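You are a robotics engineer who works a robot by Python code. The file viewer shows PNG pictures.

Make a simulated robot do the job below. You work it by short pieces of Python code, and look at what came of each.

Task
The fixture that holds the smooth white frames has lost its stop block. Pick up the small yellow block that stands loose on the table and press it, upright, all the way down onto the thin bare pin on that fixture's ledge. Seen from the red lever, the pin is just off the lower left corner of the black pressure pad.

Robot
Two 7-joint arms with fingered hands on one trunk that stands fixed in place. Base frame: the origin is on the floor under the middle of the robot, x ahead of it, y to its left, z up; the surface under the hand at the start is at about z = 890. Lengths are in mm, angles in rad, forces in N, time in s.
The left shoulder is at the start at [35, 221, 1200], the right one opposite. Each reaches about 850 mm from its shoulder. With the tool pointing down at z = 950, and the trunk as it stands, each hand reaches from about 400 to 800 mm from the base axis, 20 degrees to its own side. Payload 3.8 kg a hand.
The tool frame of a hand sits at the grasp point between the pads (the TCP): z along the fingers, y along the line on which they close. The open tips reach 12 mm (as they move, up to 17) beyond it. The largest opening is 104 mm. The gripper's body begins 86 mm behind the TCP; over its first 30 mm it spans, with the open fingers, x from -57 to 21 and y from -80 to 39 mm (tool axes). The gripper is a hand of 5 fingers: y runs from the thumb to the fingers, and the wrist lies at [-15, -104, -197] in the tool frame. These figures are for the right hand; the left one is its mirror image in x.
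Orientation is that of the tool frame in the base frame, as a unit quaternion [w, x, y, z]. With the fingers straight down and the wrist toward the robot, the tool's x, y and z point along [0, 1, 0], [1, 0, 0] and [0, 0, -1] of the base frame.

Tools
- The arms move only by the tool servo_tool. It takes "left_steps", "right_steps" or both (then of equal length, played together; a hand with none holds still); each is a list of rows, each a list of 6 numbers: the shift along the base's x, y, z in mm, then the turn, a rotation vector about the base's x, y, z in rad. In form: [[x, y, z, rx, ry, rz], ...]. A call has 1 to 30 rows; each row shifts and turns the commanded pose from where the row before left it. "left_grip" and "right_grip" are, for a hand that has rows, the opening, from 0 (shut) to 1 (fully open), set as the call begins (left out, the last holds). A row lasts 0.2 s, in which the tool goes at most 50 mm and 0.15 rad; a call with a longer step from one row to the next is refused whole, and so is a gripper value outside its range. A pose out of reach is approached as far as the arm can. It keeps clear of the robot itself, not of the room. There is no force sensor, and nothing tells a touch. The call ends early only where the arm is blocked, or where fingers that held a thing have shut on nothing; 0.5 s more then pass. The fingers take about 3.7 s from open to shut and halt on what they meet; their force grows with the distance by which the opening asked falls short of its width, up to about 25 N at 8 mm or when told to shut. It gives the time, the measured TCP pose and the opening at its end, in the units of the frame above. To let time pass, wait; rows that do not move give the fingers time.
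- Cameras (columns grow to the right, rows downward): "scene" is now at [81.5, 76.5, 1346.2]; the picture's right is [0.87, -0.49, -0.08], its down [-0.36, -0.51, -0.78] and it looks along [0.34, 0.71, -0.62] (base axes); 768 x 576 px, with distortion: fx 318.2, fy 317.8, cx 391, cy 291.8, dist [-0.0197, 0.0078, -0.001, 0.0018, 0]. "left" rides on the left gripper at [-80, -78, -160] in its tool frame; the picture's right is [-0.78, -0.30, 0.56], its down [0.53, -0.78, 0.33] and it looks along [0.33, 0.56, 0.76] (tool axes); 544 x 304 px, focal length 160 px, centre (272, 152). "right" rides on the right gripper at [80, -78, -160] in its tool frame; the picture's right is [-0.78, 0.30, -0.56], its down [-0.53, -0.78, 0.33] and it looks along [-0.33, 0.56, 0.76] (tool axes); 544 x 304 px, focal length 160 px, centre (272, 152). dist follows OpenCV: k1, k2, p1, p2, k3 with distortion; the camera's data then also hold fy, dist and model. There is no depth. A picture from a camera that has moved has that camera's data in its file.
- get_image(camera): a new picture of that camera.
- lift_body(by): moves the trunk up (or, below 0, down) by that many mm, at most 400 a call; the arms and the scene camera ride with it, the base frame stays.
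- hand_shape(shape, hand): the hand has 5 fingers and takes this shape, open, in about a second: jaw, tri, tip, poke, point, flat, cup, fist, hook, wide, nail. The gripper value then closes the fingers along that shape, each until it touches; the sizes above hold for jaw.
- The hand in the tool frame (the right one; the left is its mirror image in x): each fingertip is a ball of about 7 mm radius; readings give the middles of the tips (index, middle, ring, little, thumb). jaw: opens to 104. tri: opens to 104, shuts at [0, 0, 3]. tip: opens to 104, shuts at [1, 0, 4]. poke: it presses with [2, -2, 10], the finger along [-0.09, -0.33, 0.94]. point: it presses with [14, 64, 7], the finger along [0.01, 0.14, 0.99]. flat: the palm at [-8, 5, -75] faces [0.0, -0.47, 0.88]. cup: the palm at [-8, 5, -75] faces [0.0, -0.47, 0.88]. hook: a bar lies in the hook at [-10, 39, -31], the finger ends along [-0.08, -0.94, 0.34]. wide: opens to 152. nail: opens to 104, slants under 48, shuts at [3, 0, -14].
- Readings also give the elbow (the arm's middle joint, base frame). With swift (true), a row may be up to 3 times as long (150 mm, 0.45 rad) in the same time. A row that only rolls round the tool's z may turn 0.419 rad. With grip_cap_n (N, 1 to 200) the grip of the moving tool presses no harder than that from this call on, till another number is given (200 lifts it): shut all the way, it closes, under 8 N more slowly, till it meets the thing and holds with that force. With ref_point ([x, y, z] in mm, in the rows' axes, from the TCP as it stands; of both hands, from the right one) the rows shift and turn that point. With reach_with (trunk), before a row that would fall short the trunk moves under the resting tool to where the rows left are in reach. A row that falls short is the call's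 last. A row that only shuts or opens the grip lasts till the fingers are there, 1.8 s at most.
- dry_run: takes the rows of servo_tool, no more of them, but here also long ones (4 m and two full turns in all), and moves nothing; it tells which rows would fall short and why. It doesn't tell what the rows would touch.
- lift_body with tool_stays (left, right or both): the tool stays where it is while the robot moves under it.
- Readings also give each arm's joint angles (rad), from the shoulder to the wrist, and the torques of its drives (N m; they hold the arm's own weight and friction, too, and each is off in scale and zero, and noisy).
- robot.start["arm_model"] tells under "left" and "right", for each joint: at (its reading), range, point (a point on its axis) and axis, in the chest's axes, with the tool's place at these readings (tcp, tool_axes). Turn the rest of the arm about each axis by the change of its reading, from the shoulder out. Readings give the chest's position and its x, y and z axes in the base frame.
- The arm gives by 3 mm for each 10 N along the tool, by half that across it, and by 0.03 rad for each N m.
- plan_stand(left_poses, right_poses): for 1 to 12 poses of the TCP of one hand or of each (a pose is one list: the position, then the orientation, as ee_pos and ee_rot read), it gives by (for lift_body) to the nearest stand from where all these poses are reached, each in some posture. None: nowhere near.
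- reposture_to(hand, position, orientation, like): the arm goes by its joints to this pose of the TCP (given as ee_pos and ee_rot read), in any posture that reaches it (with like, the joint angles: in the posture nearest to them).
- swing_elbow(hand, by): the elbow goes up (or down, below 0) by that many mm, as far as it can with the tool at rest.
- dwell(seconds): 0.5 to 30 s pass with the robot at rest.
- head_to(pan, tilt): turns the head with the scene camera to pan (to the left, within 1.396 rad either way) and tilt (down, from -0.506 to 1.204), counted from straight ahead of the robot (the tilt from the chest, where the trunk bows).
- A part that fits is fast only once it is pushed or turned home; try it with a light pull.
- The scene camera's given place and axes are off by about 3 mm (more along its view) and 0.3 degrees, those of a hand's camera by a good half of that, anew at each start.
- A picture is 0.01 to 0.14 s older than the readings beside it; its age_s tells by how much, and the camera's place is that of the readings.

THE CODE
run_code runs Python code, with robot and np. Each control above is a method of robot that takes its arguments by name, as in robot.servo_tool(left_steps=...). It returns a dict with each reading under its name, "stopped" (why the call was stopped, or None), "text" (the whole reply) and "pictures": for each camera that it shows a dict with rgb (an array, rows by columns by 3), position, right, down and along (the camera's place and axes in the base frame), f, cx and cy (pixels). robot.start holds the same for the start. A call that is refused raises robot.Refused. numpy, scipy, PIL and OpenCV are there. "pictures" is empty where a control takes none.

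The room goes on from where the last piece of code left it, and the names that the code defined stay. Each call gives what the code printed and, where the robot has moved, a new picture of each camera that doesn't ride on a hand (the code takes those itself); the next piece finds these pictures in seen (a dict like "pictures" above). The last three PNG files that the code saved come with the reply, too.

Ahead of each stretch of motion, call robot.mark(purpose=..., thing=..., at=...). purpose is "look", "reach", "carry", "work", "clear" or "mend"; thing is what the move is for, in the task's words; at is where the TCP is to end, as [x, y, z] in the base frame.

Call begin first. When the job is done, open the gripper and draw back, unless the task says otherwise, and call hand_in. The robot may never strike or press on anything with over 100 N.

Request:
begin()

```text
The code runs in /workdir/runs/start0.
time_s: 0.0
left_ee_pos: [335.2, 367.8, 1160.4]
left_ee_rot: [-0.001, 0.707, 0.707, 0.001]
left_grip_width: 103.7
left_shape: jaw
left_fingertips: [[-5.6, 58.1, 3.0], [11.6, 59.2, 3.6], [28.1, 60.1, -0.3], [43.0, 57.6, -18.5], [0.6, -59.2, 2.1]]
left_joint angles: [-0.026, 1.199, 0.911, 2.34, 1.454, -1.836, 0.476]
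left_joint torques: [3.57, 11.1, 5.8, -0.59, -0.37, 0.77, 0.1]
left_elbow: [43.6, 501.7, 1113.5]
right_ee_pos: [422.8, 80.3, 1152.8]
right_ee_rot: [0.001, 0.707, 0.707, 0.0]
right_grip_width: 103.8
right_shape: jaw
right_fingertips: [[6.2, 57.3, 2.9], [-11.1, 58.9, 4.6], [-27.7, 59.0, -0.3], [-43.3, 56.7, -18.7], [0.1, -59.0, 2.0]]
right_joint angles: [1.93, 0.225, -1.375, 1.813, -1.902, 1.756, -1.62]
right_joint torques: [13.12, 1.12, 7.7, -1.17, -0.68, -0.23, -0.08]
right_elbow: [314.9, -260.3, 1281.5]
trunk travel left (down, up): [-275.0, 182.0]
chest position: [-4.6, -0.1, 1203.1]
chest axes: [[0.9961, 0.0004, -0.0884], [-0.0004, 1.0, -0.0001], [0.0884, 0.0002, 0.9961]]
head pan, tilt: [1.061, 0.628]
at 0 s; pictures: scene
```

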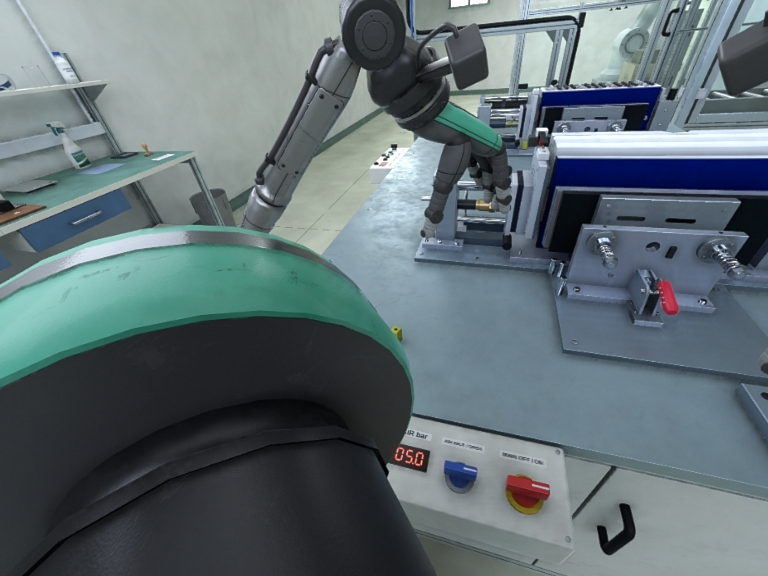

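```python
import numpy as np, cv2, json
from PIL import Image
print({k:(v if k not in('pictures',) else list(v.keys())) for k,v in robot.start.items()})
P={}
for c in ['scene','left','right']:
    r=robot.get_image(camera=c)
    p=r['pictures'][c]; P[c]=p
    print(c,{k:v for k,v in p.items() if k!='rgb'})
    Image.fromarray(p['rgb']).resize((p['rgb'].shape[1]*2,p['rgb'].shape[0]*2),Image.LANCZOS).save(f'{c}0.png')
```

```text
{'stopped': None, 'text': 'time_s: 0.0\nleft_ee_pos: [335.2, 367.8, 1160.4]\nleft_ee_rot: [-0.001, 0.707, 0.707, 0.001]\nleft_grip_width: 103.7\nleft_shape: jaw\nleft_fingertips: [[-5.6, 58.1, 3.0], [11.6, 59.2, 3.6], [28.1, 60.1, -0.3], [43.0, 57.6, -18.5], [0.6, -59.2, 2.1]]\nleft_joint angles: [-0.026, 1.199, 0.911, 2.34, 1.454, -1.836, 0.476]\nleft_joint torques: [3.57, 11.1, 5.8, -0.59, -0.37, 0.77, 0.1]\nleft_elbow: [43.6, 501.7, 1113.5]\nright_ee_pos: [422.8, 80.3, 1152.8]\nright_ee_rot: [0.001, 0.707, 0.707, 0.0]\nright_grip_width: 103.8\nright_shape: jaw\nright_fingertips: [[6.2, 57.3, 2.9], [-11.1, 58.9, 4.6], [-27.7, 59.0, -0.3], [-43.3, 56.7, -18.7], [0.1, -59.0, 2.0]]\nright_joint angles: [1.93, 0.225, -1.375, 1.813, -1.902, 1.756, -1.62]\nright_joint torques: [13.12, 1.12, 7.7, -1.17, -0.68, -0.23, -0.08]\nright_elbow: [314.9, -260.3, 1281.5]\ntrunk travel left (down, up): [-275.0, 182.0]\nchest position: [-4.6, -0.1, 1203.1]\nchest axes: [[0.9961, 0.0004, -0.0884], [-0.0004, 1.0, -0.0001], [0.0884, 0.0002, 0.9961]]\nhead pan, tilt: [1.061, 0.628]', 'time_s': 0.0, 'left_ee_pos': [335.2, 367.8, 1160.4], 'left_ee_rot': [-0.001, 0.707, 0.707, 0.001], 'left_grip_width': 103.7, 'left_shape': 'jaw', 'left_fingertips': [[-5.6, 58.1, 3.0], [11.6, 59.2, 3.6], [28.1, 60.1, -0.3], [43.0, 57.6, -18.5], [0.6, -59.2, 2.1]], 'left_joint angles': [-0.026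, 1.199, 0.911, 2.34, 1.454, -1.836, 0.476], 'left_joint torques': [3.57, 11.1, 5.8, -0.59, -0.37, 0.77, 0.1], 'left_elbow': [43.6, 501.7, 1113.5], 'right_ee_pos': [422.8, 80.3, 1152.8], 'right_ee_rot': [0.001, 0.707, 0.707, 0.0], 'right_grip_width': 103.8, 'right_shape': 'jaw', 'right_fingertips': [[6.2, 57.3, 2.9], [-11.1, 58.9, 4.6], [-27.7, 59.0, -0.3], [-43.3, 56.7, -18.7], [0.1, -59.0, 2.0]], 'right_joint angles': [1.93, 0.225, -1.375, 1.813, -1.902, 1.756, -1.62], 'right_joint torques': [13.12, 1.12, 7.7, -1.17, -0.68, -0.23, -0.08], 'right_elbow': [314.9, -260.3, 1281.5], 'trunk travel left (down, up)': [-275.0, 182.0], 'chest position': [-4.6, -0.1, 1203.1], 'chest axes': [[0.9961, 0.0004, -0.0884], [-0.0004, 1.0, -0.0001], [0.0884, 0.0002, 0.9961]], 'head pan, tilt': [1.061, 0.628], 'pictures': ['scene', 'right', 'left'], 'arm_model': {'left': {'at': [-0.02688, 1.19869, 0.91036, 2.34101, 1.45421, -1.83556, 0.47613], 'range': [[-1.15192, 2.96706], [-0.40143, 2.56563], [-2.56563, 2.56563], [0.03491, 2.51327], [-2.86234, 2.86234], [-2.00713, 2.00713], [-3.00197, 3.00197]], 'point': [[39.8, 151.9, 0.3], [39.8, 221.0, 0.3], [38.9, 302.6, -31.6], [55.6, 501.5, -84.5], [116.9, 480.7, 3.3], [219.7, 382.0, 174.8], [256.6, 382.0, 134.0]], 'axis': [[0.0, -1.0, -0.0001], [0.9996, 0.0, -0.0268], [0.0097, -0.9316, 0.3633], [0.7742, -0.2229, -0.5924], [-0.4611, 0.4427, -0.769], [-0.3407, -0.8886, -0.3072], [-0.6702, 0.0004, 0.7422]], 'slides': [False, False, False, False, False, False, False], 'tcp': [341.2, 366.9, -12.4], 'tool_axes': [[0.0006, 1.0, 0.0], [0.9961, -0.0006, 0.0885], [0.0885, -0.0001, -0.9961]]}, 'right': {'at': [1.93121, 0.22497, -1.37514, 1.8141, -1.90311, 1.75493, -1.61897], 'range': [[-1.15192, 2.96706], [-0.40143, 2.56563], [-2.56563, 2.56563], [0.03491,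 2.51327], [-2.86234, 2.86234], [-2.00713, 2.00713], [-3.00197, 3.00197]], 'point': [[39.8, -152.2, 0.2], [39.8, -221.2, 0.2], [119.7, -240.8, 30.3], [310.2, -258.1, 108.3], [328.1, -154.7, 137.7], [308.6, 64.3, 175.4], [345.4, 64.3, 134.5]], 'axis': [[0.0, -1.0, -0.0001], [0.3528, 0.0001, -0.9357], [0.9121, -0.2231, 0.3439], [-0.3867, -0.1897, 0.9025], [-0.0877, 0.9817, 0.1688], [-0.7417, 0.0488, -0.6689], [0.6698, 0.0009, -0.7426]], 'slides': [False, False, False, False, False, False, False], 'tcp': [429.9, 79.5, -11.9], 'tool_axes': [[-0.0002, 1.0, 0.001], [0.9961, 0.0001, 0.088], [0.088, 0.001, -0.9961]]}}}
scene {'position': array([  81.5,   76.5, 1346.2]), 'right': array([ 0.8693, -0.4883, -0.077 ]), 'down': array([-0.3572, -0.5129, -0.7806]), 'along': array([ 0.3416,  0.7061, -0.6203]), 'f': 318.2, 'cx': 391.0, 'cy': 291.8, 'fy': 317.8, 'dist': array([-0.0197,  0.0078, -0.001 ,  0.0018,  0.    ]), 'model': 'radial', 'age_s': 0.023}
left {'position': array([ 256.3,  287.6, 1320.8]), 'right': array([-0.2976, -0.7754, -0.5569]), 'down': array([-0.7762,  0.5361, -0.3317]), 'along': array([ 0.5558,  0.3337, -0.7614]), 'f': 160.2, 'cx': 272.0, 'cy': 152.0, 'age_s': 0.019}
right {'position': array([ 345.5,  159.3, 1312. ]), 'right': array([ 0.2966, -0.7773,  0.5548]), 'down': array([-0.7768, -0.5342, -0.3331]), 'along': array([ 0.5554, -0.3322, -0.7623]), 'f': 160.2, 'cx': 272.0, 'cy': 152.0, 'age_s': 0.038}
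at 0 s; pictures: scene0.png, left0.png, right0.png
```

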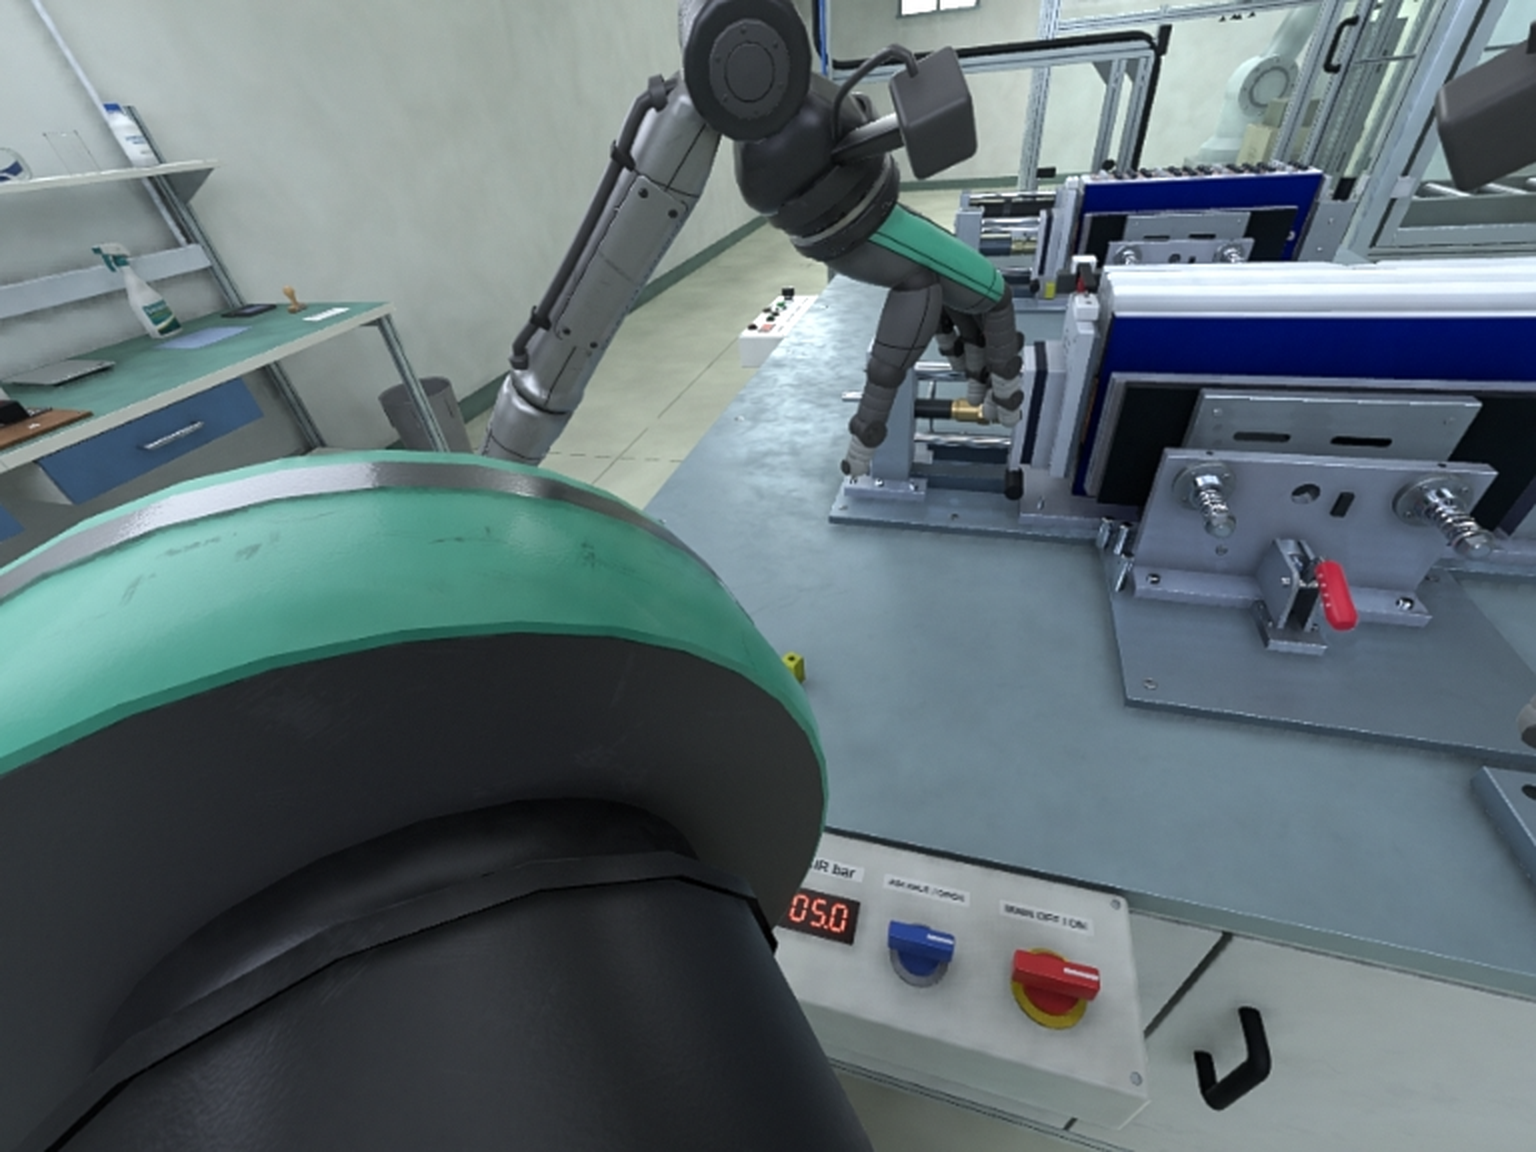

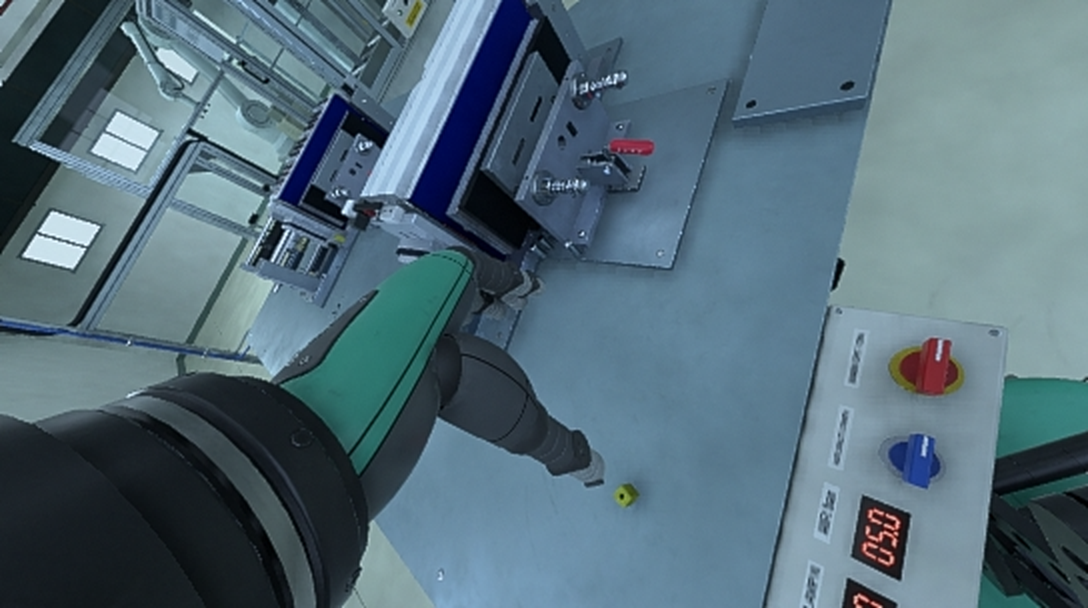

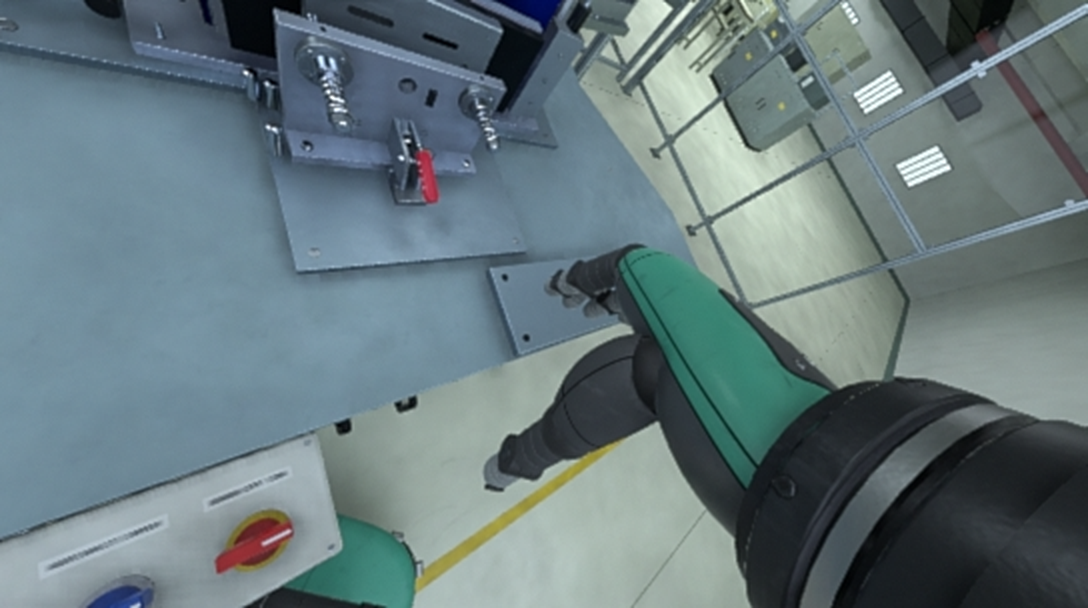

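```python
def crop(p,x0,y0,x1,y1,s,name,interp=Image.BICUBIC):
    im=Image.fromarray(p['rgb'] if isinstance(p,dict) else p).crop((x0,y0,x1,y1)).resize((int((x1-x0)*s),int((y1-y0)*s)),interp)
    if name: im.save(name)
    return im
def ray(p,u,v):
    if 'dist' in p:
        K=np.array([[p['f'],0,p['cx']],[0,p['fy'],p['cy']],[0,0,1]])
        x,y=cv2.undistortPoints(np.array([[[u,v]]],float),K,p['dist'])[0,0]
    else: x=(u-p['cx'])/p['f'];y=(v-p['cy'])/p['f']
    d=p['along']+x*p['right']+y*p['down']
    return np.array(p['position'],float),d/np.linalg.norm(d)
def onz(p,u,v,z):
    o,d=ray(p,u,v); return o+d*(z-o[2])/d[2]
def proj(p,X):
    X=np.array(X,float)-p['position']
    c=np.array([X@p['right'],X@p['down'],X@p['along']])
    if 'dist' in p:
        K=np.array([[p['f'],0,p['cx']],[0,p['fy'],p['cy']],[0,0,1]])
        return cv2.projectPoints(c[None],np.zeros(3),np.zeros(3),K,p['dist'])[0][0,0]
    return np.array([p['cx']+p['f']*c[0]/c[2],p['cy']+p['f']*c[1]/c[2]])
def tri(rs):
    A=np.zeros((3,3));b=np.zeros(3)
    for o,d in rs:
        M=np.eye(3)-np.outer(d,d);A+=M;b+=M@o
    X=np.linalg.solve(A,b)
    return X,[np.linalg.norm(np.cross(X-o,d)) for o,d in rs]
crop(P['scene'],480,200,600,300,9,'a.png')
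crop(P['right'],40,0,160,80,9,'b.png')
crop(P['left'],200,90,320,190,9,'c.png')
```

```text
at 0 s; pictures: a.png, b.png, c.png
```

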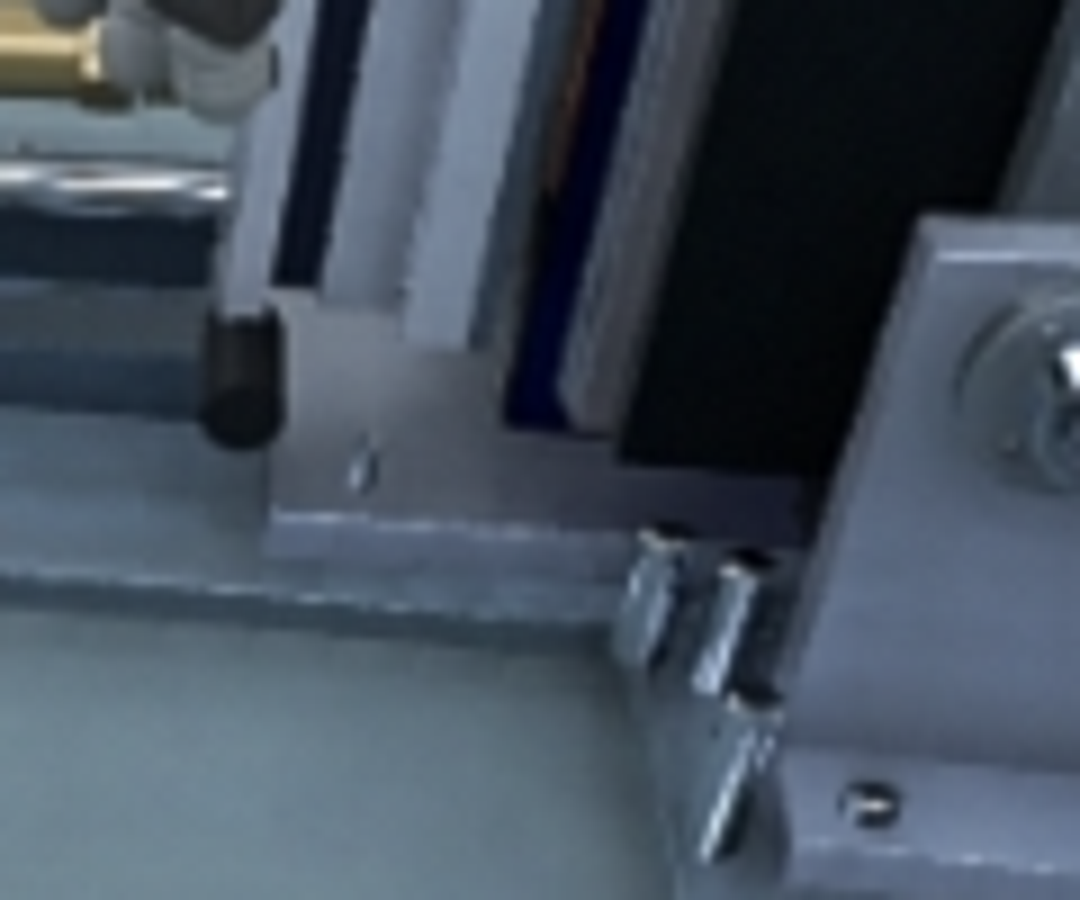

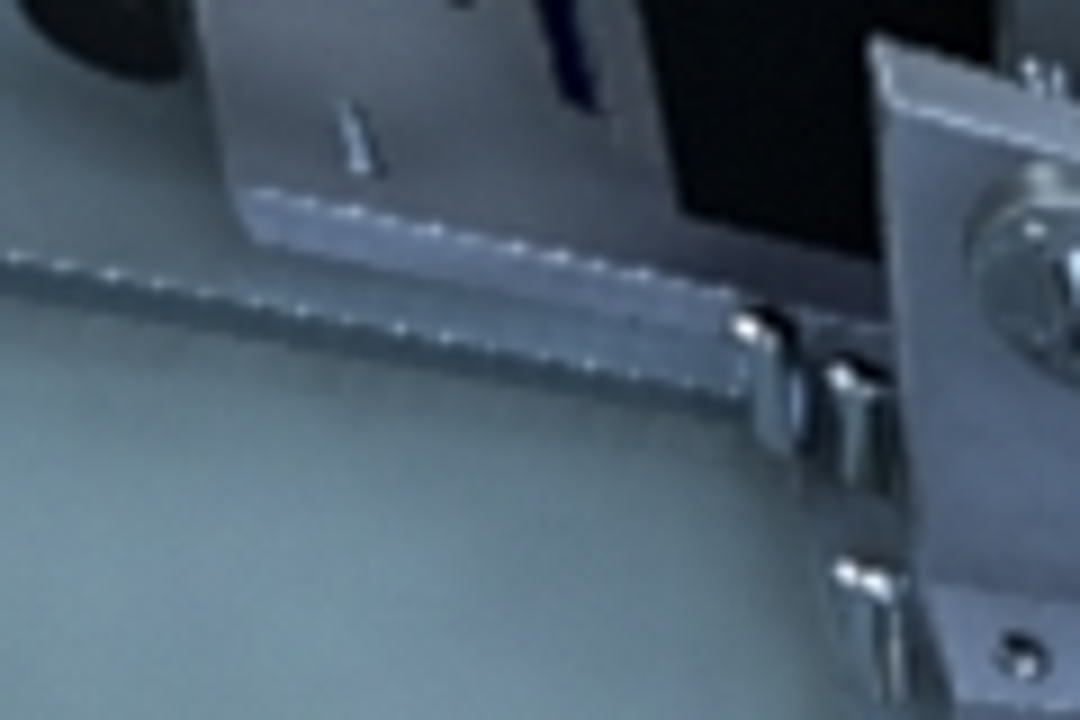

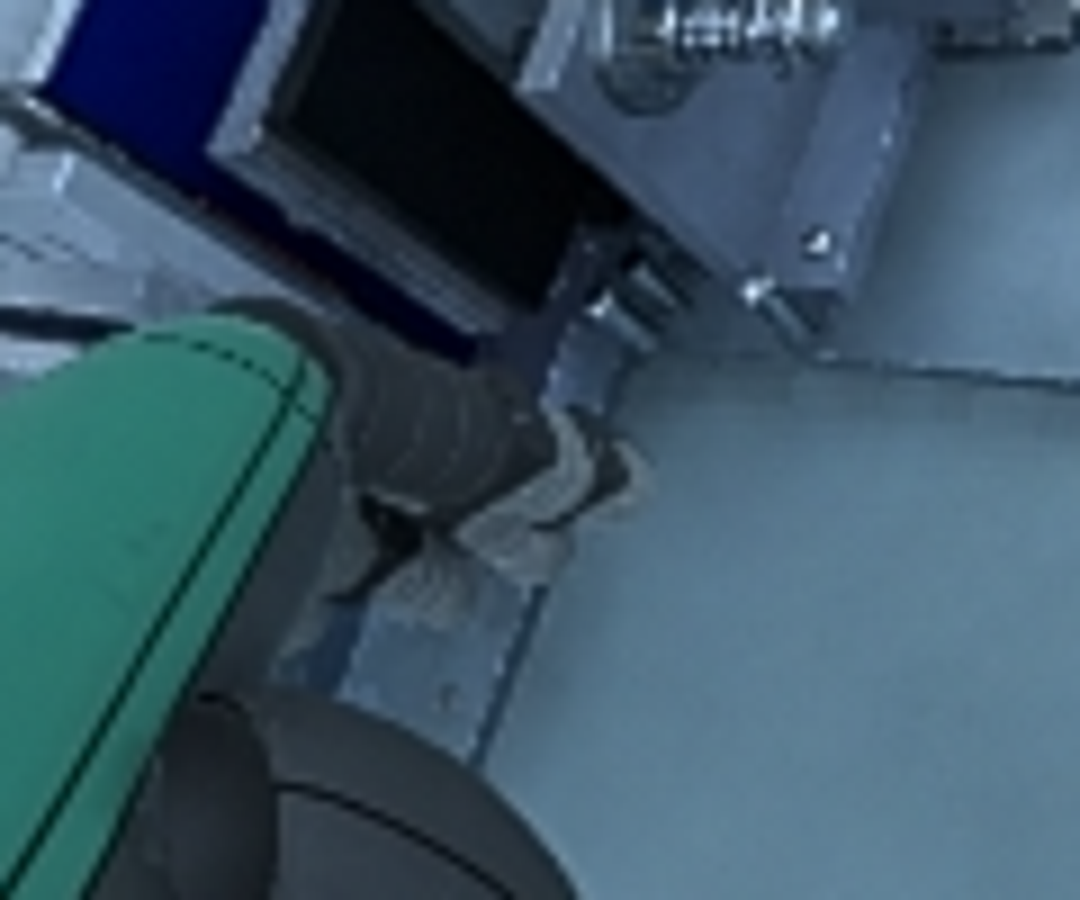

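```python
np.set_printoptions(precision=2,suppress=True)
S,Rr,L=P['scene'],P['right'],P['left']
def sa(x,y): return ray(S,480+x/9,200+y/9)
def rb(x,y): return ray(Rr,40+x/9,y/9)
def lc(x,y): return ray(L,200+x/9,90+y/9)
print('pin base',tri([sa(358,490),rb(364,175)]))
print('pin top',tri([sa(368,437),rb(347,100)]))
print('ledge corner',tri([sa(272,515),rb(235,190)]))
print('ledge corner bot',tri([sa(268,555),rb(252,240)]))
print('pad corner',tri([sa(620,462),rb(683,210),lc(538,312)]))
print('bolt1',tri([sa(662,535),rb(760,322),lc(595,305)]))
print('plate corner',tri([sa(920,215),rb(873,35),lc(520,85)]))
print('screw',tri([sa(870,803),rb(1022,655),lc(820,240)]))
print('blue corner',tri([sa(507,425),rb(570,105),lc(468,368)]))
crop(S,370,310,430,360,16,'a.png')
crop(L,285,220,345,270,16,'b.png')
crop(S,400,100,600,300,5,'c.png')
```

```text
pin base (array([618.79, 493.82, 938.5 ]), [np.float64(2.2532880076137594), np.float64(2.253288007613495)])
pin top (array([624.71, 498.53, 949.75]), [np.float64(2.184578720508542), np.float64(2.1845787205085694)])
ledge corner (array([599.  , 502.73, 933.99]), [np.float64(2.382275473214242), np.float64(2.382275473214038)])
ledge corner bot (array([596.71, 500.38, 924.45]), [np.float64(2.9743251775126995), np.float64(2.9743251775126813)])
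pad corner (array([655.24, 453.4 , 952.18]), [np.float64(5.526691460213975), np.float64(2.4980479699002056), np.float64(3.384520571694797)])
bolt1 (array([649.51, 433.93, 942.31]), [np.float64(5.618318909896924), np.float64(1.9600300739827663), np.float64(3.793057823666152)])
plate corner (array([ 635.72,  388.31, 1050.29]), [np.float64(4.380297673933496), np.float64(2.32296818811649), np.float64(2.9022701025104345)])
screw (array([621.46, 350.55, 926.02]), [np.float64(4.906532350834221), np.float64(2.624899938277584), np.float64(3.0144487857138698)])
blue corner (array([680.6 , 503.54, 929.07]), [np.float64(4.9039833739373115), np.float64(1.7372915982405692), np.float64(3.7709652837719543)])
at 0 s; pictures: a.png, b.png, c.png
```

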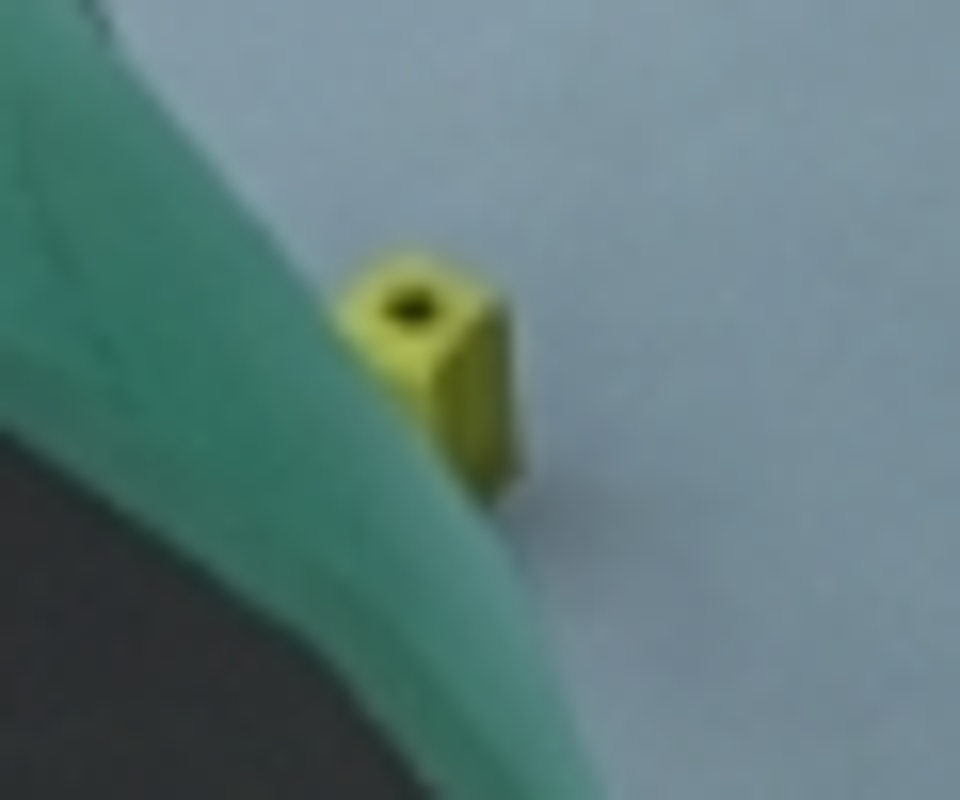

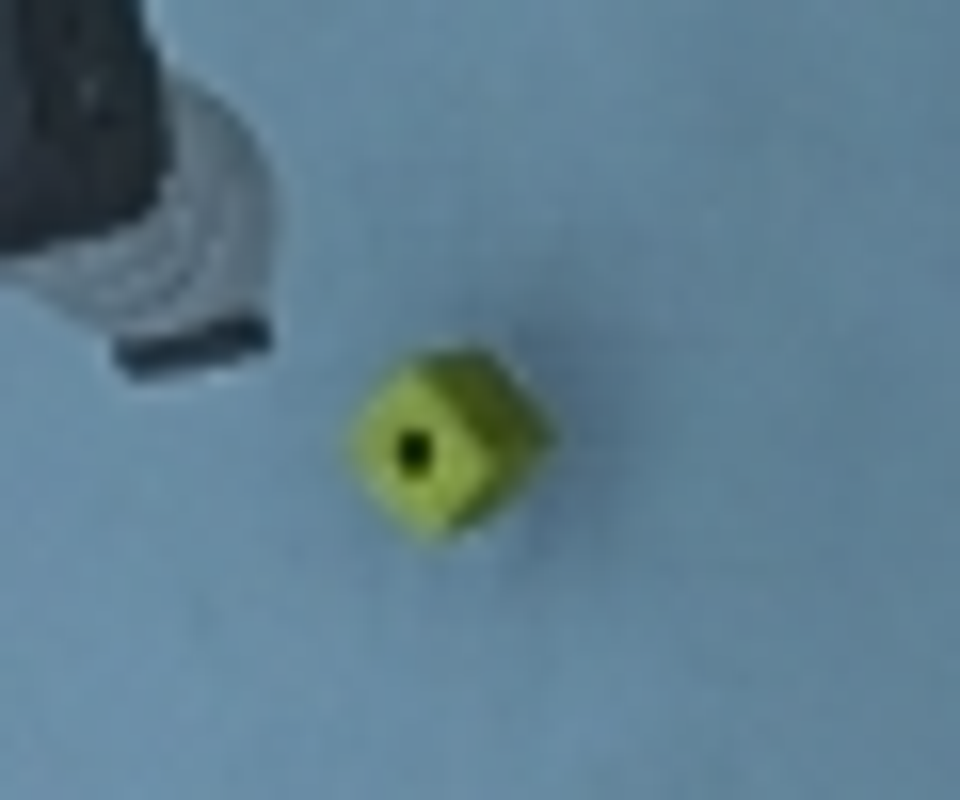

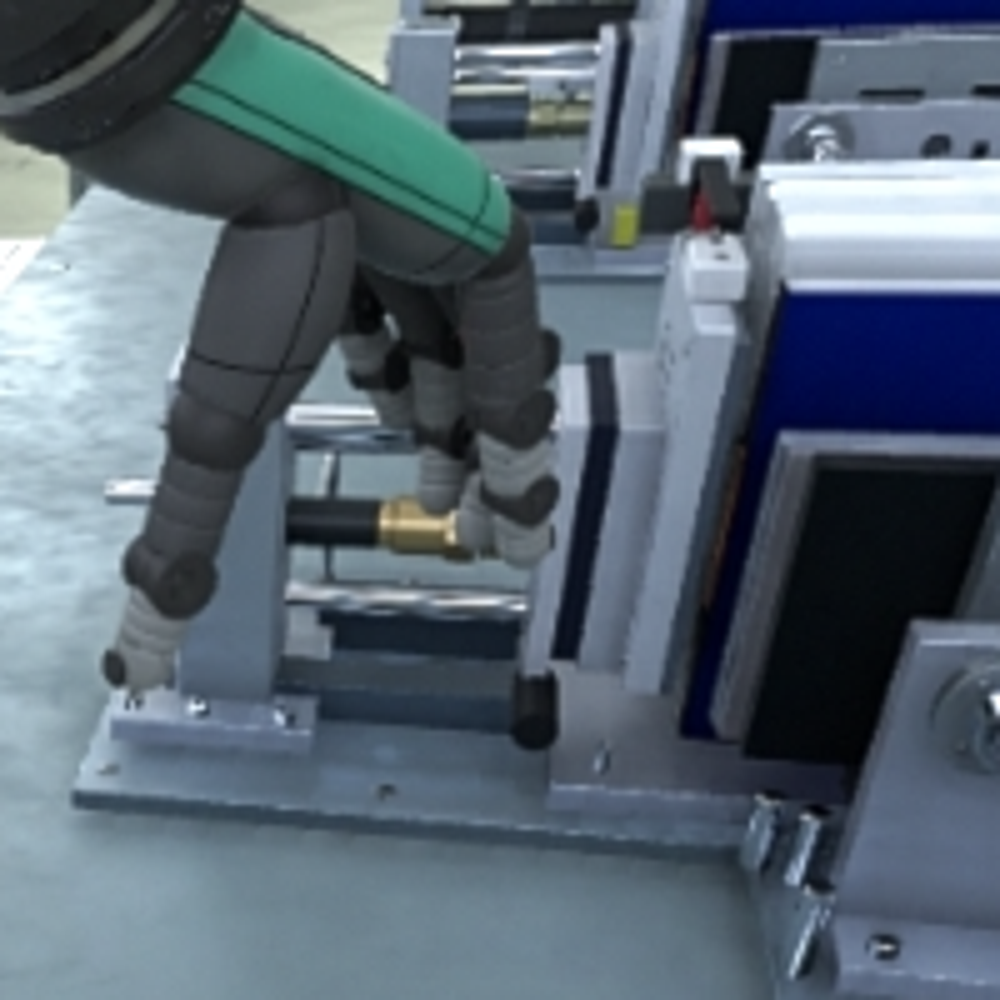

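```python
def s2(x,y): return ray(S,370+x/16,310+y/16)
def l2(x,y): return ray(L,285+x/16,220+y/16)
print('hole',tri([s2(411,307),l2(414,451)]))
for z in (915,920,925):
    print(z,'L',[onz(L,285+x/16,220+y/16,z)[:2] for x,y in [(414,451),(345,447),(412,362),(497,458),(432,545)]])
    print(z,'S',[onz(S,370+x/16,310+y/16,z)[:2] for x,y in [(411,307),(330,315),(408,250),(500,295),(428,368)]])
print('bottom L',[onz(L,285+x/16,220+y/16,890)[:2] for x,y in [(478,345),(556,435)]])
print('bottom S',[onz(S,370+x/16,310+y/16,890)[:2] for x,y in [(524,470)]])
# table things
def F(p,x,y): return ray(p,x/2,y/2)
print('plate corner near-left',tri([F(S,1126,700),F(L,672,267),F(Rr,297,270)]))
print('plate corner near-right',tri([F(L,727,81),F(Rr,526,250)]))
print('plate screw',tri([F(S,1149,684),F(L,660,253),F(Rr,314,251)]))
print('box screw',tri([F(S,1115,904),F(L,838,311),F(Rr,308,441)]))
print('box screw2',tri([F(S,1135,1079),F(L,993,332),F(Rr,331,547)]))
print('base corner',onz(S,400+72/5,100+795/5,900), onz(S,400+740/5,100+845/5,900))
print('ledge',onz(S,400+550/5,100+787/5,925), onz(S,400+745/5,100+797/5,925))
```

```text
hole (array([264.12, 454.32, 926.22]), [np.float64(2.1184493381821334), np.float64(2.11844933818193)])
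915 L [array([262.79, 460.71]), array([266.35, 470.73]), array([273.04, 455.88]), array([258.4 , 449.16]), array([251.55, 463.4 ])]
915 S [array([270.31, 462.5 ]), array([261.6, 466.7]), array([274.81, 471.02]), array([280.15, 458.34]), array([266.96, 452.7 ])]
920 L [array([262.71, 458.58]), array([266.23, 468.47]), array([272.84, 453.81]), array([258.38, 447.17]), array([251.61, 461.23])]
920 S [array([268.12, 458.02]), array([259.51, 462.18]), array([272.57, 466.45]), array([277.85, 453.91]), array([264.81, 448.34])]
925 L [array([262.63, 456.45]), array([266.1 , 466.21]), array([272.63, 451.73]), array([258.35, 445.18]), array([251.66, 459.07])]
925 S [array([265.93, 453.54]), array([257.43, 457.65]), array([270.33, 461.87]), array([275.54, 449.48]), array([262.66, 443.98])]
bottom L [array([272.89, 455.02]), array([258.56, 448.94])]
bottom S [array([278.85, 453.27])]
plate corner near-left (array([490.21, 270.46, 903.72]), [np.float64(3.7911462978542674), np.float64(1.4930259915398623), np.float64(3.2014390494538087)])
plate corner near-right (array([720.02,  47.31, 897.65]), [np.float64(1.4949225484353603), np.float64(1.4949225484353124)])
plate screw (array([519.39, 271.72, 905.05]), [np.float64(4.684592397709861), np.float64(2.0079412043838625), np.float64(3.206950083464388)])
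box screw (array([347.94, 161.51, 885.68]), [np.float64(3.7485183268587954), np.float64(1.9341139469183108), np.float64(1.8867234007746532)])
box screw2 (array([276.05,  89.81, 885.28]), [np.float64(3.69642776768031), np.float64(1.8466144038355123), np.float64(2.2849522126035713)])
base corner [443.38 668.08 900.  ] [671.69 448.   900.  ]
ledge [607.81 508.35 925.  ] [671.   451.52 925.  ]
at 0 s; pictures: none, as the robot has not moved
```

```python
crop(S,490,120,590,280,7,'a.png')
crop(L,165,80,285,180,9,'b.png')
crop(S,500,115,560,165,16,'c.png')
```

```text
at 0 s; pictures: a.png, b.png, c.png
```

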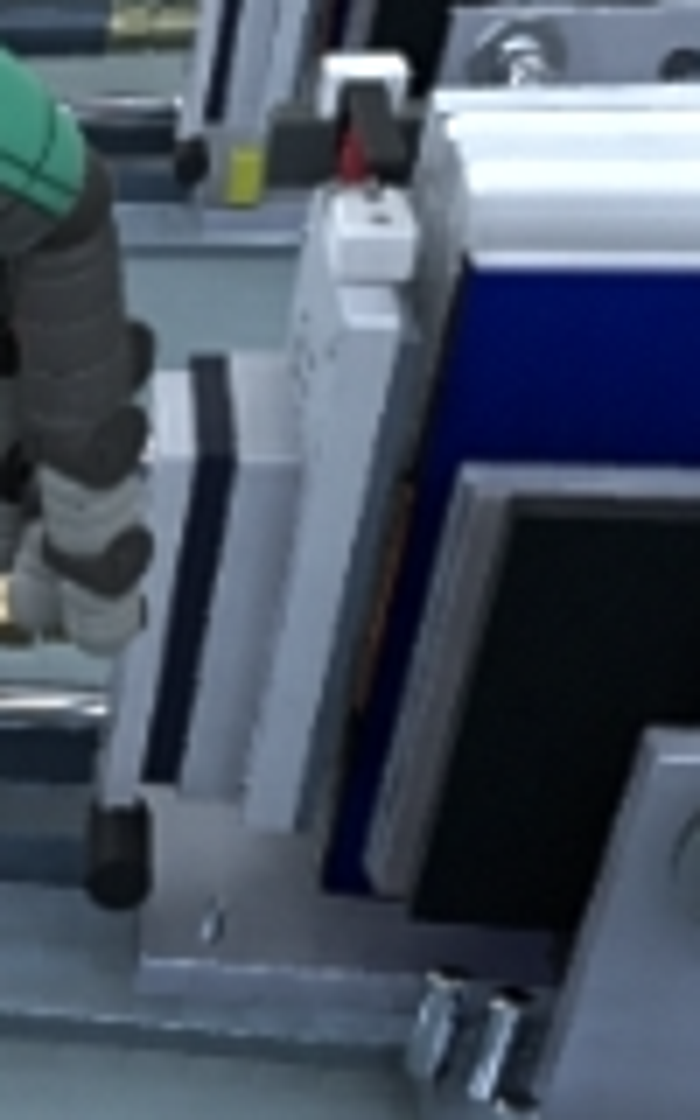

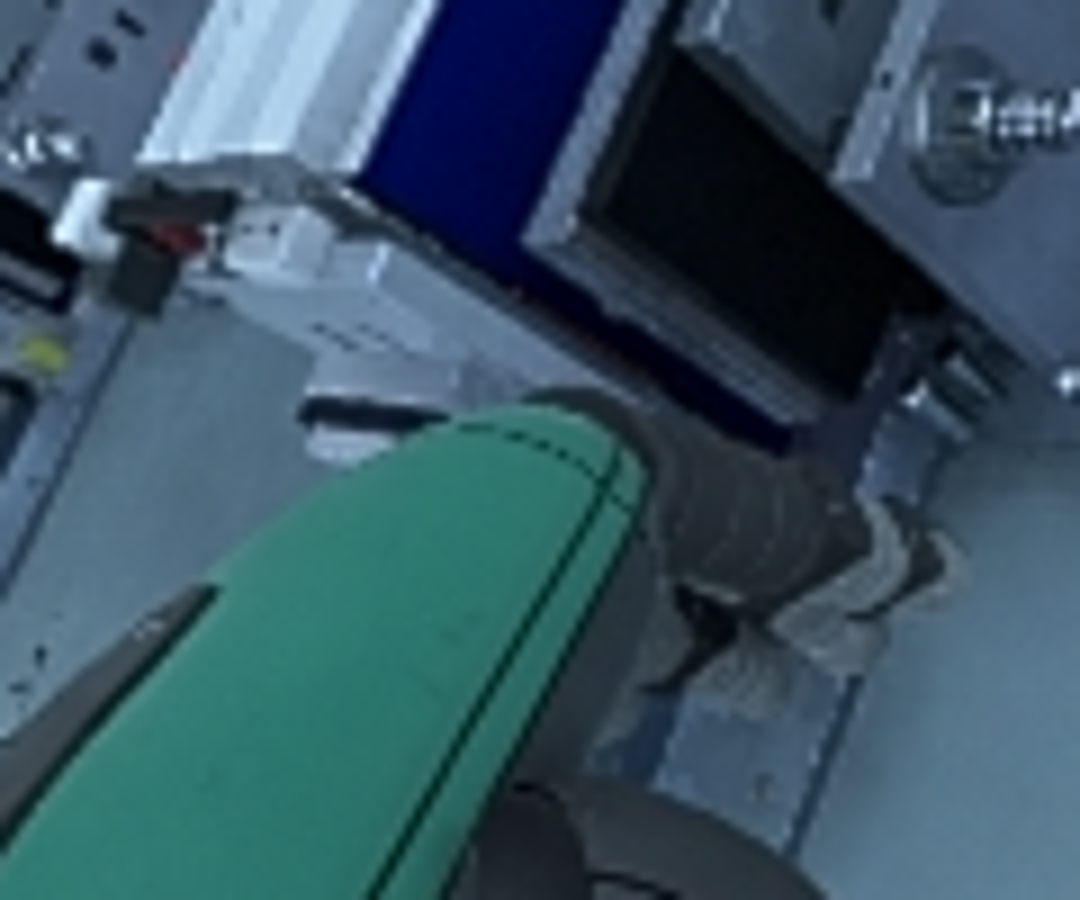

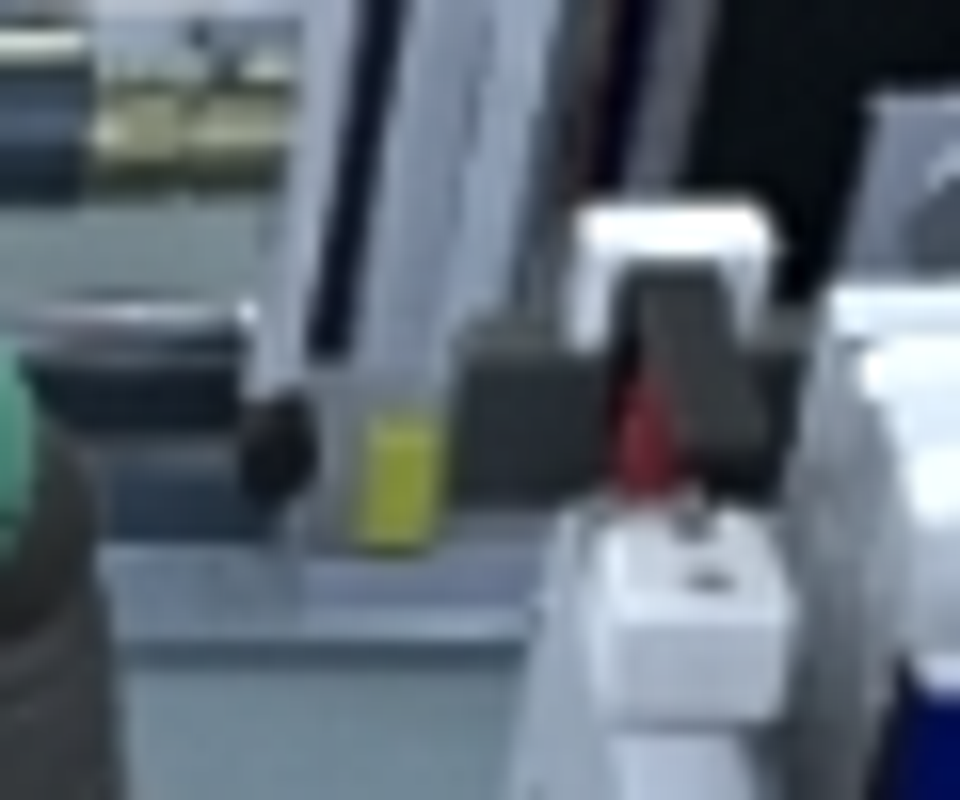

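```python
from scipy.optimize import least_squares
from scipy.spatial.transform import Rotation as Rot
SA=lambda x,y:('S',480+x/9,200+y/9)
RB=lambda x,y:('R',40+x/9,y/9)
LC=lambda x,y:('L',200+x/9,90+y/9)
S3=lambda x,y:('S',490+x/7,120+y/7)
L3=lambda x,y:('L',165+x/9,80+y/9)
H=lambda c,x,y:(c,x/2,y/2)
obs={'pinb':[SA(358,490),RB(364,175)],'pint':[SA(368,437),RB(347,100)],
'ledge':[SA(272,515),RB(235,190)],'ledgeb':[SA(268,555),RB(252,240)],
'padb':[SA(620,462),RB(683,210),LC(538,312)],'bolt1':[SA(662,535),RB(760,322),LC(595,305)],
'platec':[SA(920,215),RB(873,35),LC(520,85)],'screw':[SA(870,803),RB(1022,655),LC(820,240)],
'blueb':[SA(507,425),RB(570,105),LC(468,368)],
'hole':[('S',370+411/16,310+307/16),('L',285+414/16,220+451/16)],
'pc':[H('S',1126,700),H('L',672,267),H('R',297,270)],'ps':[H('S',1149,684),H('L',660,253),H('R',314,251)],
'pc2':[H('L',727,81),H('R',526,250)],
'bs':[H('S',1115,904),H('L',838,311),H('R',308,441)],'bs2':[H('S',1135,1079),H('L',993,332),H('R',331,547)],
'bluet':[S3(470,268),L3(358,180)],'padt':[S3(510,520),L3(598,218)],'padt2':[S3(462,465),L3(520,240)],
'pusht':[S3(345,326),L3(370,283)],'darkt':[S3(193,357),L3(298,422)],'whitet':[S3(432,92),L3(137,160)]}
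cams={'S':S,'L':L,'R':Rr}
def adj(p,d):
    q=dict(p);Rm=Rot.from_rotvec(d[3:6]).as_matrix()
    q['position']=p['position']+d[:3]
    for k in('right','down','along'):q[k]=Rm@p[k]
    return q
names=list(obs)
X0=np.array([tri([ray(cams[c],u,v) for c,u,v in obs[n]])[0] for n in names])
def res(x):
    cs={c:adj(cams[c],x[6*i:6*i+6]) for i,c in enumerate('SLR')}
    X=x[18:].reshape(-1,3);r=[]
    for n,Xi in zip(names,X):
        for c,u,v in obs[n]: r+=list((proj(cs[c],Xi)+off-[u,v])/0.4)
    for i,(a,b) in enumerate([(3,.005),(1.7,.003),(1.7,.003)]):
        r+=list(x[6*i:6*i+3]/a)+list(x[6*i+3:6*i+6]/b)
    return np.array(r)
for off in (0.5,0):
    sol=least_squares(res,np.r_[np.zeros(18),X0.ravel()],x_scale='jac');print(off,sol.cost,sol.x[:18].reshape(3,6)*[1,1,1,57,57,57])
X=dict(zip(names,sol.x[18:].reshape(-1,3)))
cs={c:adj(cams[c],sol.x[6*i:6*i+6]) for i,c in enumerate('SLR')}
ang=np.radians(-44);A=np.array([np.cos(ang),np.sin(ang),0]);B=np.array([-np.sin(ang),np.cos(ang),0])
def ab(p): d=p-X['pinb'];return np.array([d@A,d@B,p[2]])
for n in names: print(n,X[n],ab(X[n]))
zl=X['ledge'][2]
for n,(x,y) in dict(pushL=(245,828),pushR=(295,832),darkb=(142,782),midb=(240,800),knobb=(120,908),pinb=(210,940),ledgeR=(420,970)).items():
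    print(n,ab(onz(cs['S'],490+x/7,120+y/7,zl)))
```

```text
0.5 12.063553923602749 [[ 0.3   3.71 -0.96 -0.06  0.17  0.19]
 [-0.33  0.65  1.26 -0.02  0.04  0.03]
 [ 0.23 -1.84 -0.95  0.01 -0.1  -0.04]]
0 11.829179842753685 [[-0.25  3.19 -0.64 -0.03  0.18  0.25]
 [-0.12  0.25  1.9  -0.04 -0.02 -0.02]
 [ 0.2  -1.27 -1.7   0.01 -0.07 -0.02]]
pinb [631.07 508.93 922.57] [  0.     0.   922.57]
pint [637.79 514.38 933.64] [  1.04   8.59 933.64]
ledge [609.88 517.53 918.66] [-21.21  -8.53 918.66]
ledgeb [606.9  514.79 909.58] [-21.46 -12.57 909.58]
padb [658.62 457.38 947.65] [ 55.63 -17.94 947.65]
bolt1 [652.33 436.93 938.23] [ 65.31 -37.02 938.23]
platec [ 638.61  391.55 1047.03] [  86.96  -79.19 1047.03]
screw [622.98 352.72 923.08] [ 102.7  -117.99  923.08]
blueb [686.68 509.75 922.11] [ 39.43  39.22 922.11]
hole [262.83 457.85 923.12] [-229.4  -292.54  923.12]
pc [490.49 272.04 901.15] [  63.43 -268.06  901.15]
ps [519.58 273.01 903.1 ] [  83.68 -247.15  903.1 ]
pc2 [717.63  47.42 900.81] [ 382.86 -271.85  900.81]
bs [347.51 162.28 885.42] [  36.83 -446.34  885.42]
bs2 [275.8   90.6  885.12] [  35.04 -547.71  885.12]
bluet [ 686.24  510.1  1130.31] [  38.88   39.17 1130.31]
padt [ 664.26  462.68 1075.8 ] [  56.01  -10.21 1075.8 ]
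padt2 [ 682.36  494.27 1078.33] [  47.08   25.09 1078.33]
pusht [ 654.44  523.   1118.32] [   7.04   26.36 1118.32]
darkt [ 706.85  622.21 1073.2 ] [ -24.17  134.13 1073.2 ]
whitet [ 771.3   598.48 1150.2 ] [  38.67  161.83 1150.2 ]
pushL [ 16.57  87.35 918.66]
pushR [ 33.63  86.44 918.66]
darkb [-18.57 118.65 918.66]
midb [ 15.94 108.49 918.66]
knobb [-27.84  25.12 918.66]
pinb [  1.14   7.88 918.66]
ledgeR [ 66.28  -2.09 918.66]
at 0 s; pictures: none, as the robot has not moved
```

```python
print('knob',ab(tri([ray(cs['S'],490+120/7,120+878/7),ray(cs['R'],40+105/9,0/9)])[0]))
robot.mark(purpose="reach",thing="small yellow block",at=[263,458,913])
r=robot.hand_shape(shape="tip",hand="left");print(r['text'])
def snap(c):
    r=robot.get_image(camera=c);p=r['pictures'][c]
    p['state']={k:v for k,v in r.items() if k not in('pictures','text')}
    return p
L1=snap('left');S1=snap('scene')
print(L1['state'].keys())
crop(L1,0,0,544,304,2.5,'a.png');crop(S1,360,60,560,280,5,'b.png')
```

```text
knob [-30.92  14.89 937.2 ]
time_s: 0.9
left_ee_pos: [335.3, 367.7, 1160.5]
left_ee_rot: [-0.001, 0.707, 0.707, 0.001]
left_grip_width: 103.2
left_shape: tip
left_fingertips: [[-0.5, 57.0, 2.9], [9.6, -4.3, -43.1], [25.2, -8.2, -49.5], [36.1, -8.6, -56.5], [0.6, -59.2, 2.1]]
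left_joint angles: [-0.026, 1.199, 0.911, 2.34, 1.454, -1.836, 0.476]
left_joint torques: [3.99, 11.17, 5.75, -0.72, -0.35, 0.75, 0.1]
left_elbow: [43.6, 501.7, 1113.5]
right_ee_pos: [422.7, 80.2, 1152.8]
right_ee_rot: [0.001, 0.707, 0.707, 0.0]
right_grip_width: 103.8
right_shape: jaw
right_fingertips: [[6.2, 57.3, 2.9], [-11.1, 58.9, 4.6], [-27.7, 59.0, -0.3], [-43.3, 56.7, -18.7], [0.1, -59.0, 2.0]]
right_joint angles: [1.93, 0.225, -1.375, 1.813, -1.902, 1.756, -1.62]
right_joint torques: [12.65, 0.99, 7.53, -1.14, -0.67, -0.27, -0.08]
right_elbow: [314.9, -260.3, 1281.5]
trunk travel left (down, up): [-275.0, 182.0]
chest position: [-4.7, -0.1, 1203.1]
chest axes: [[0.9961, 0.0, -0.0883], [0.0, 1.0, -0.0001], [0.0883, 0.0001, 0.9961]]
head pan, tilt: [1.061, 0.628]
dict_keys(['stopped', 'taken'])
at 1 s; pictures: scene, a.png, b.png
```

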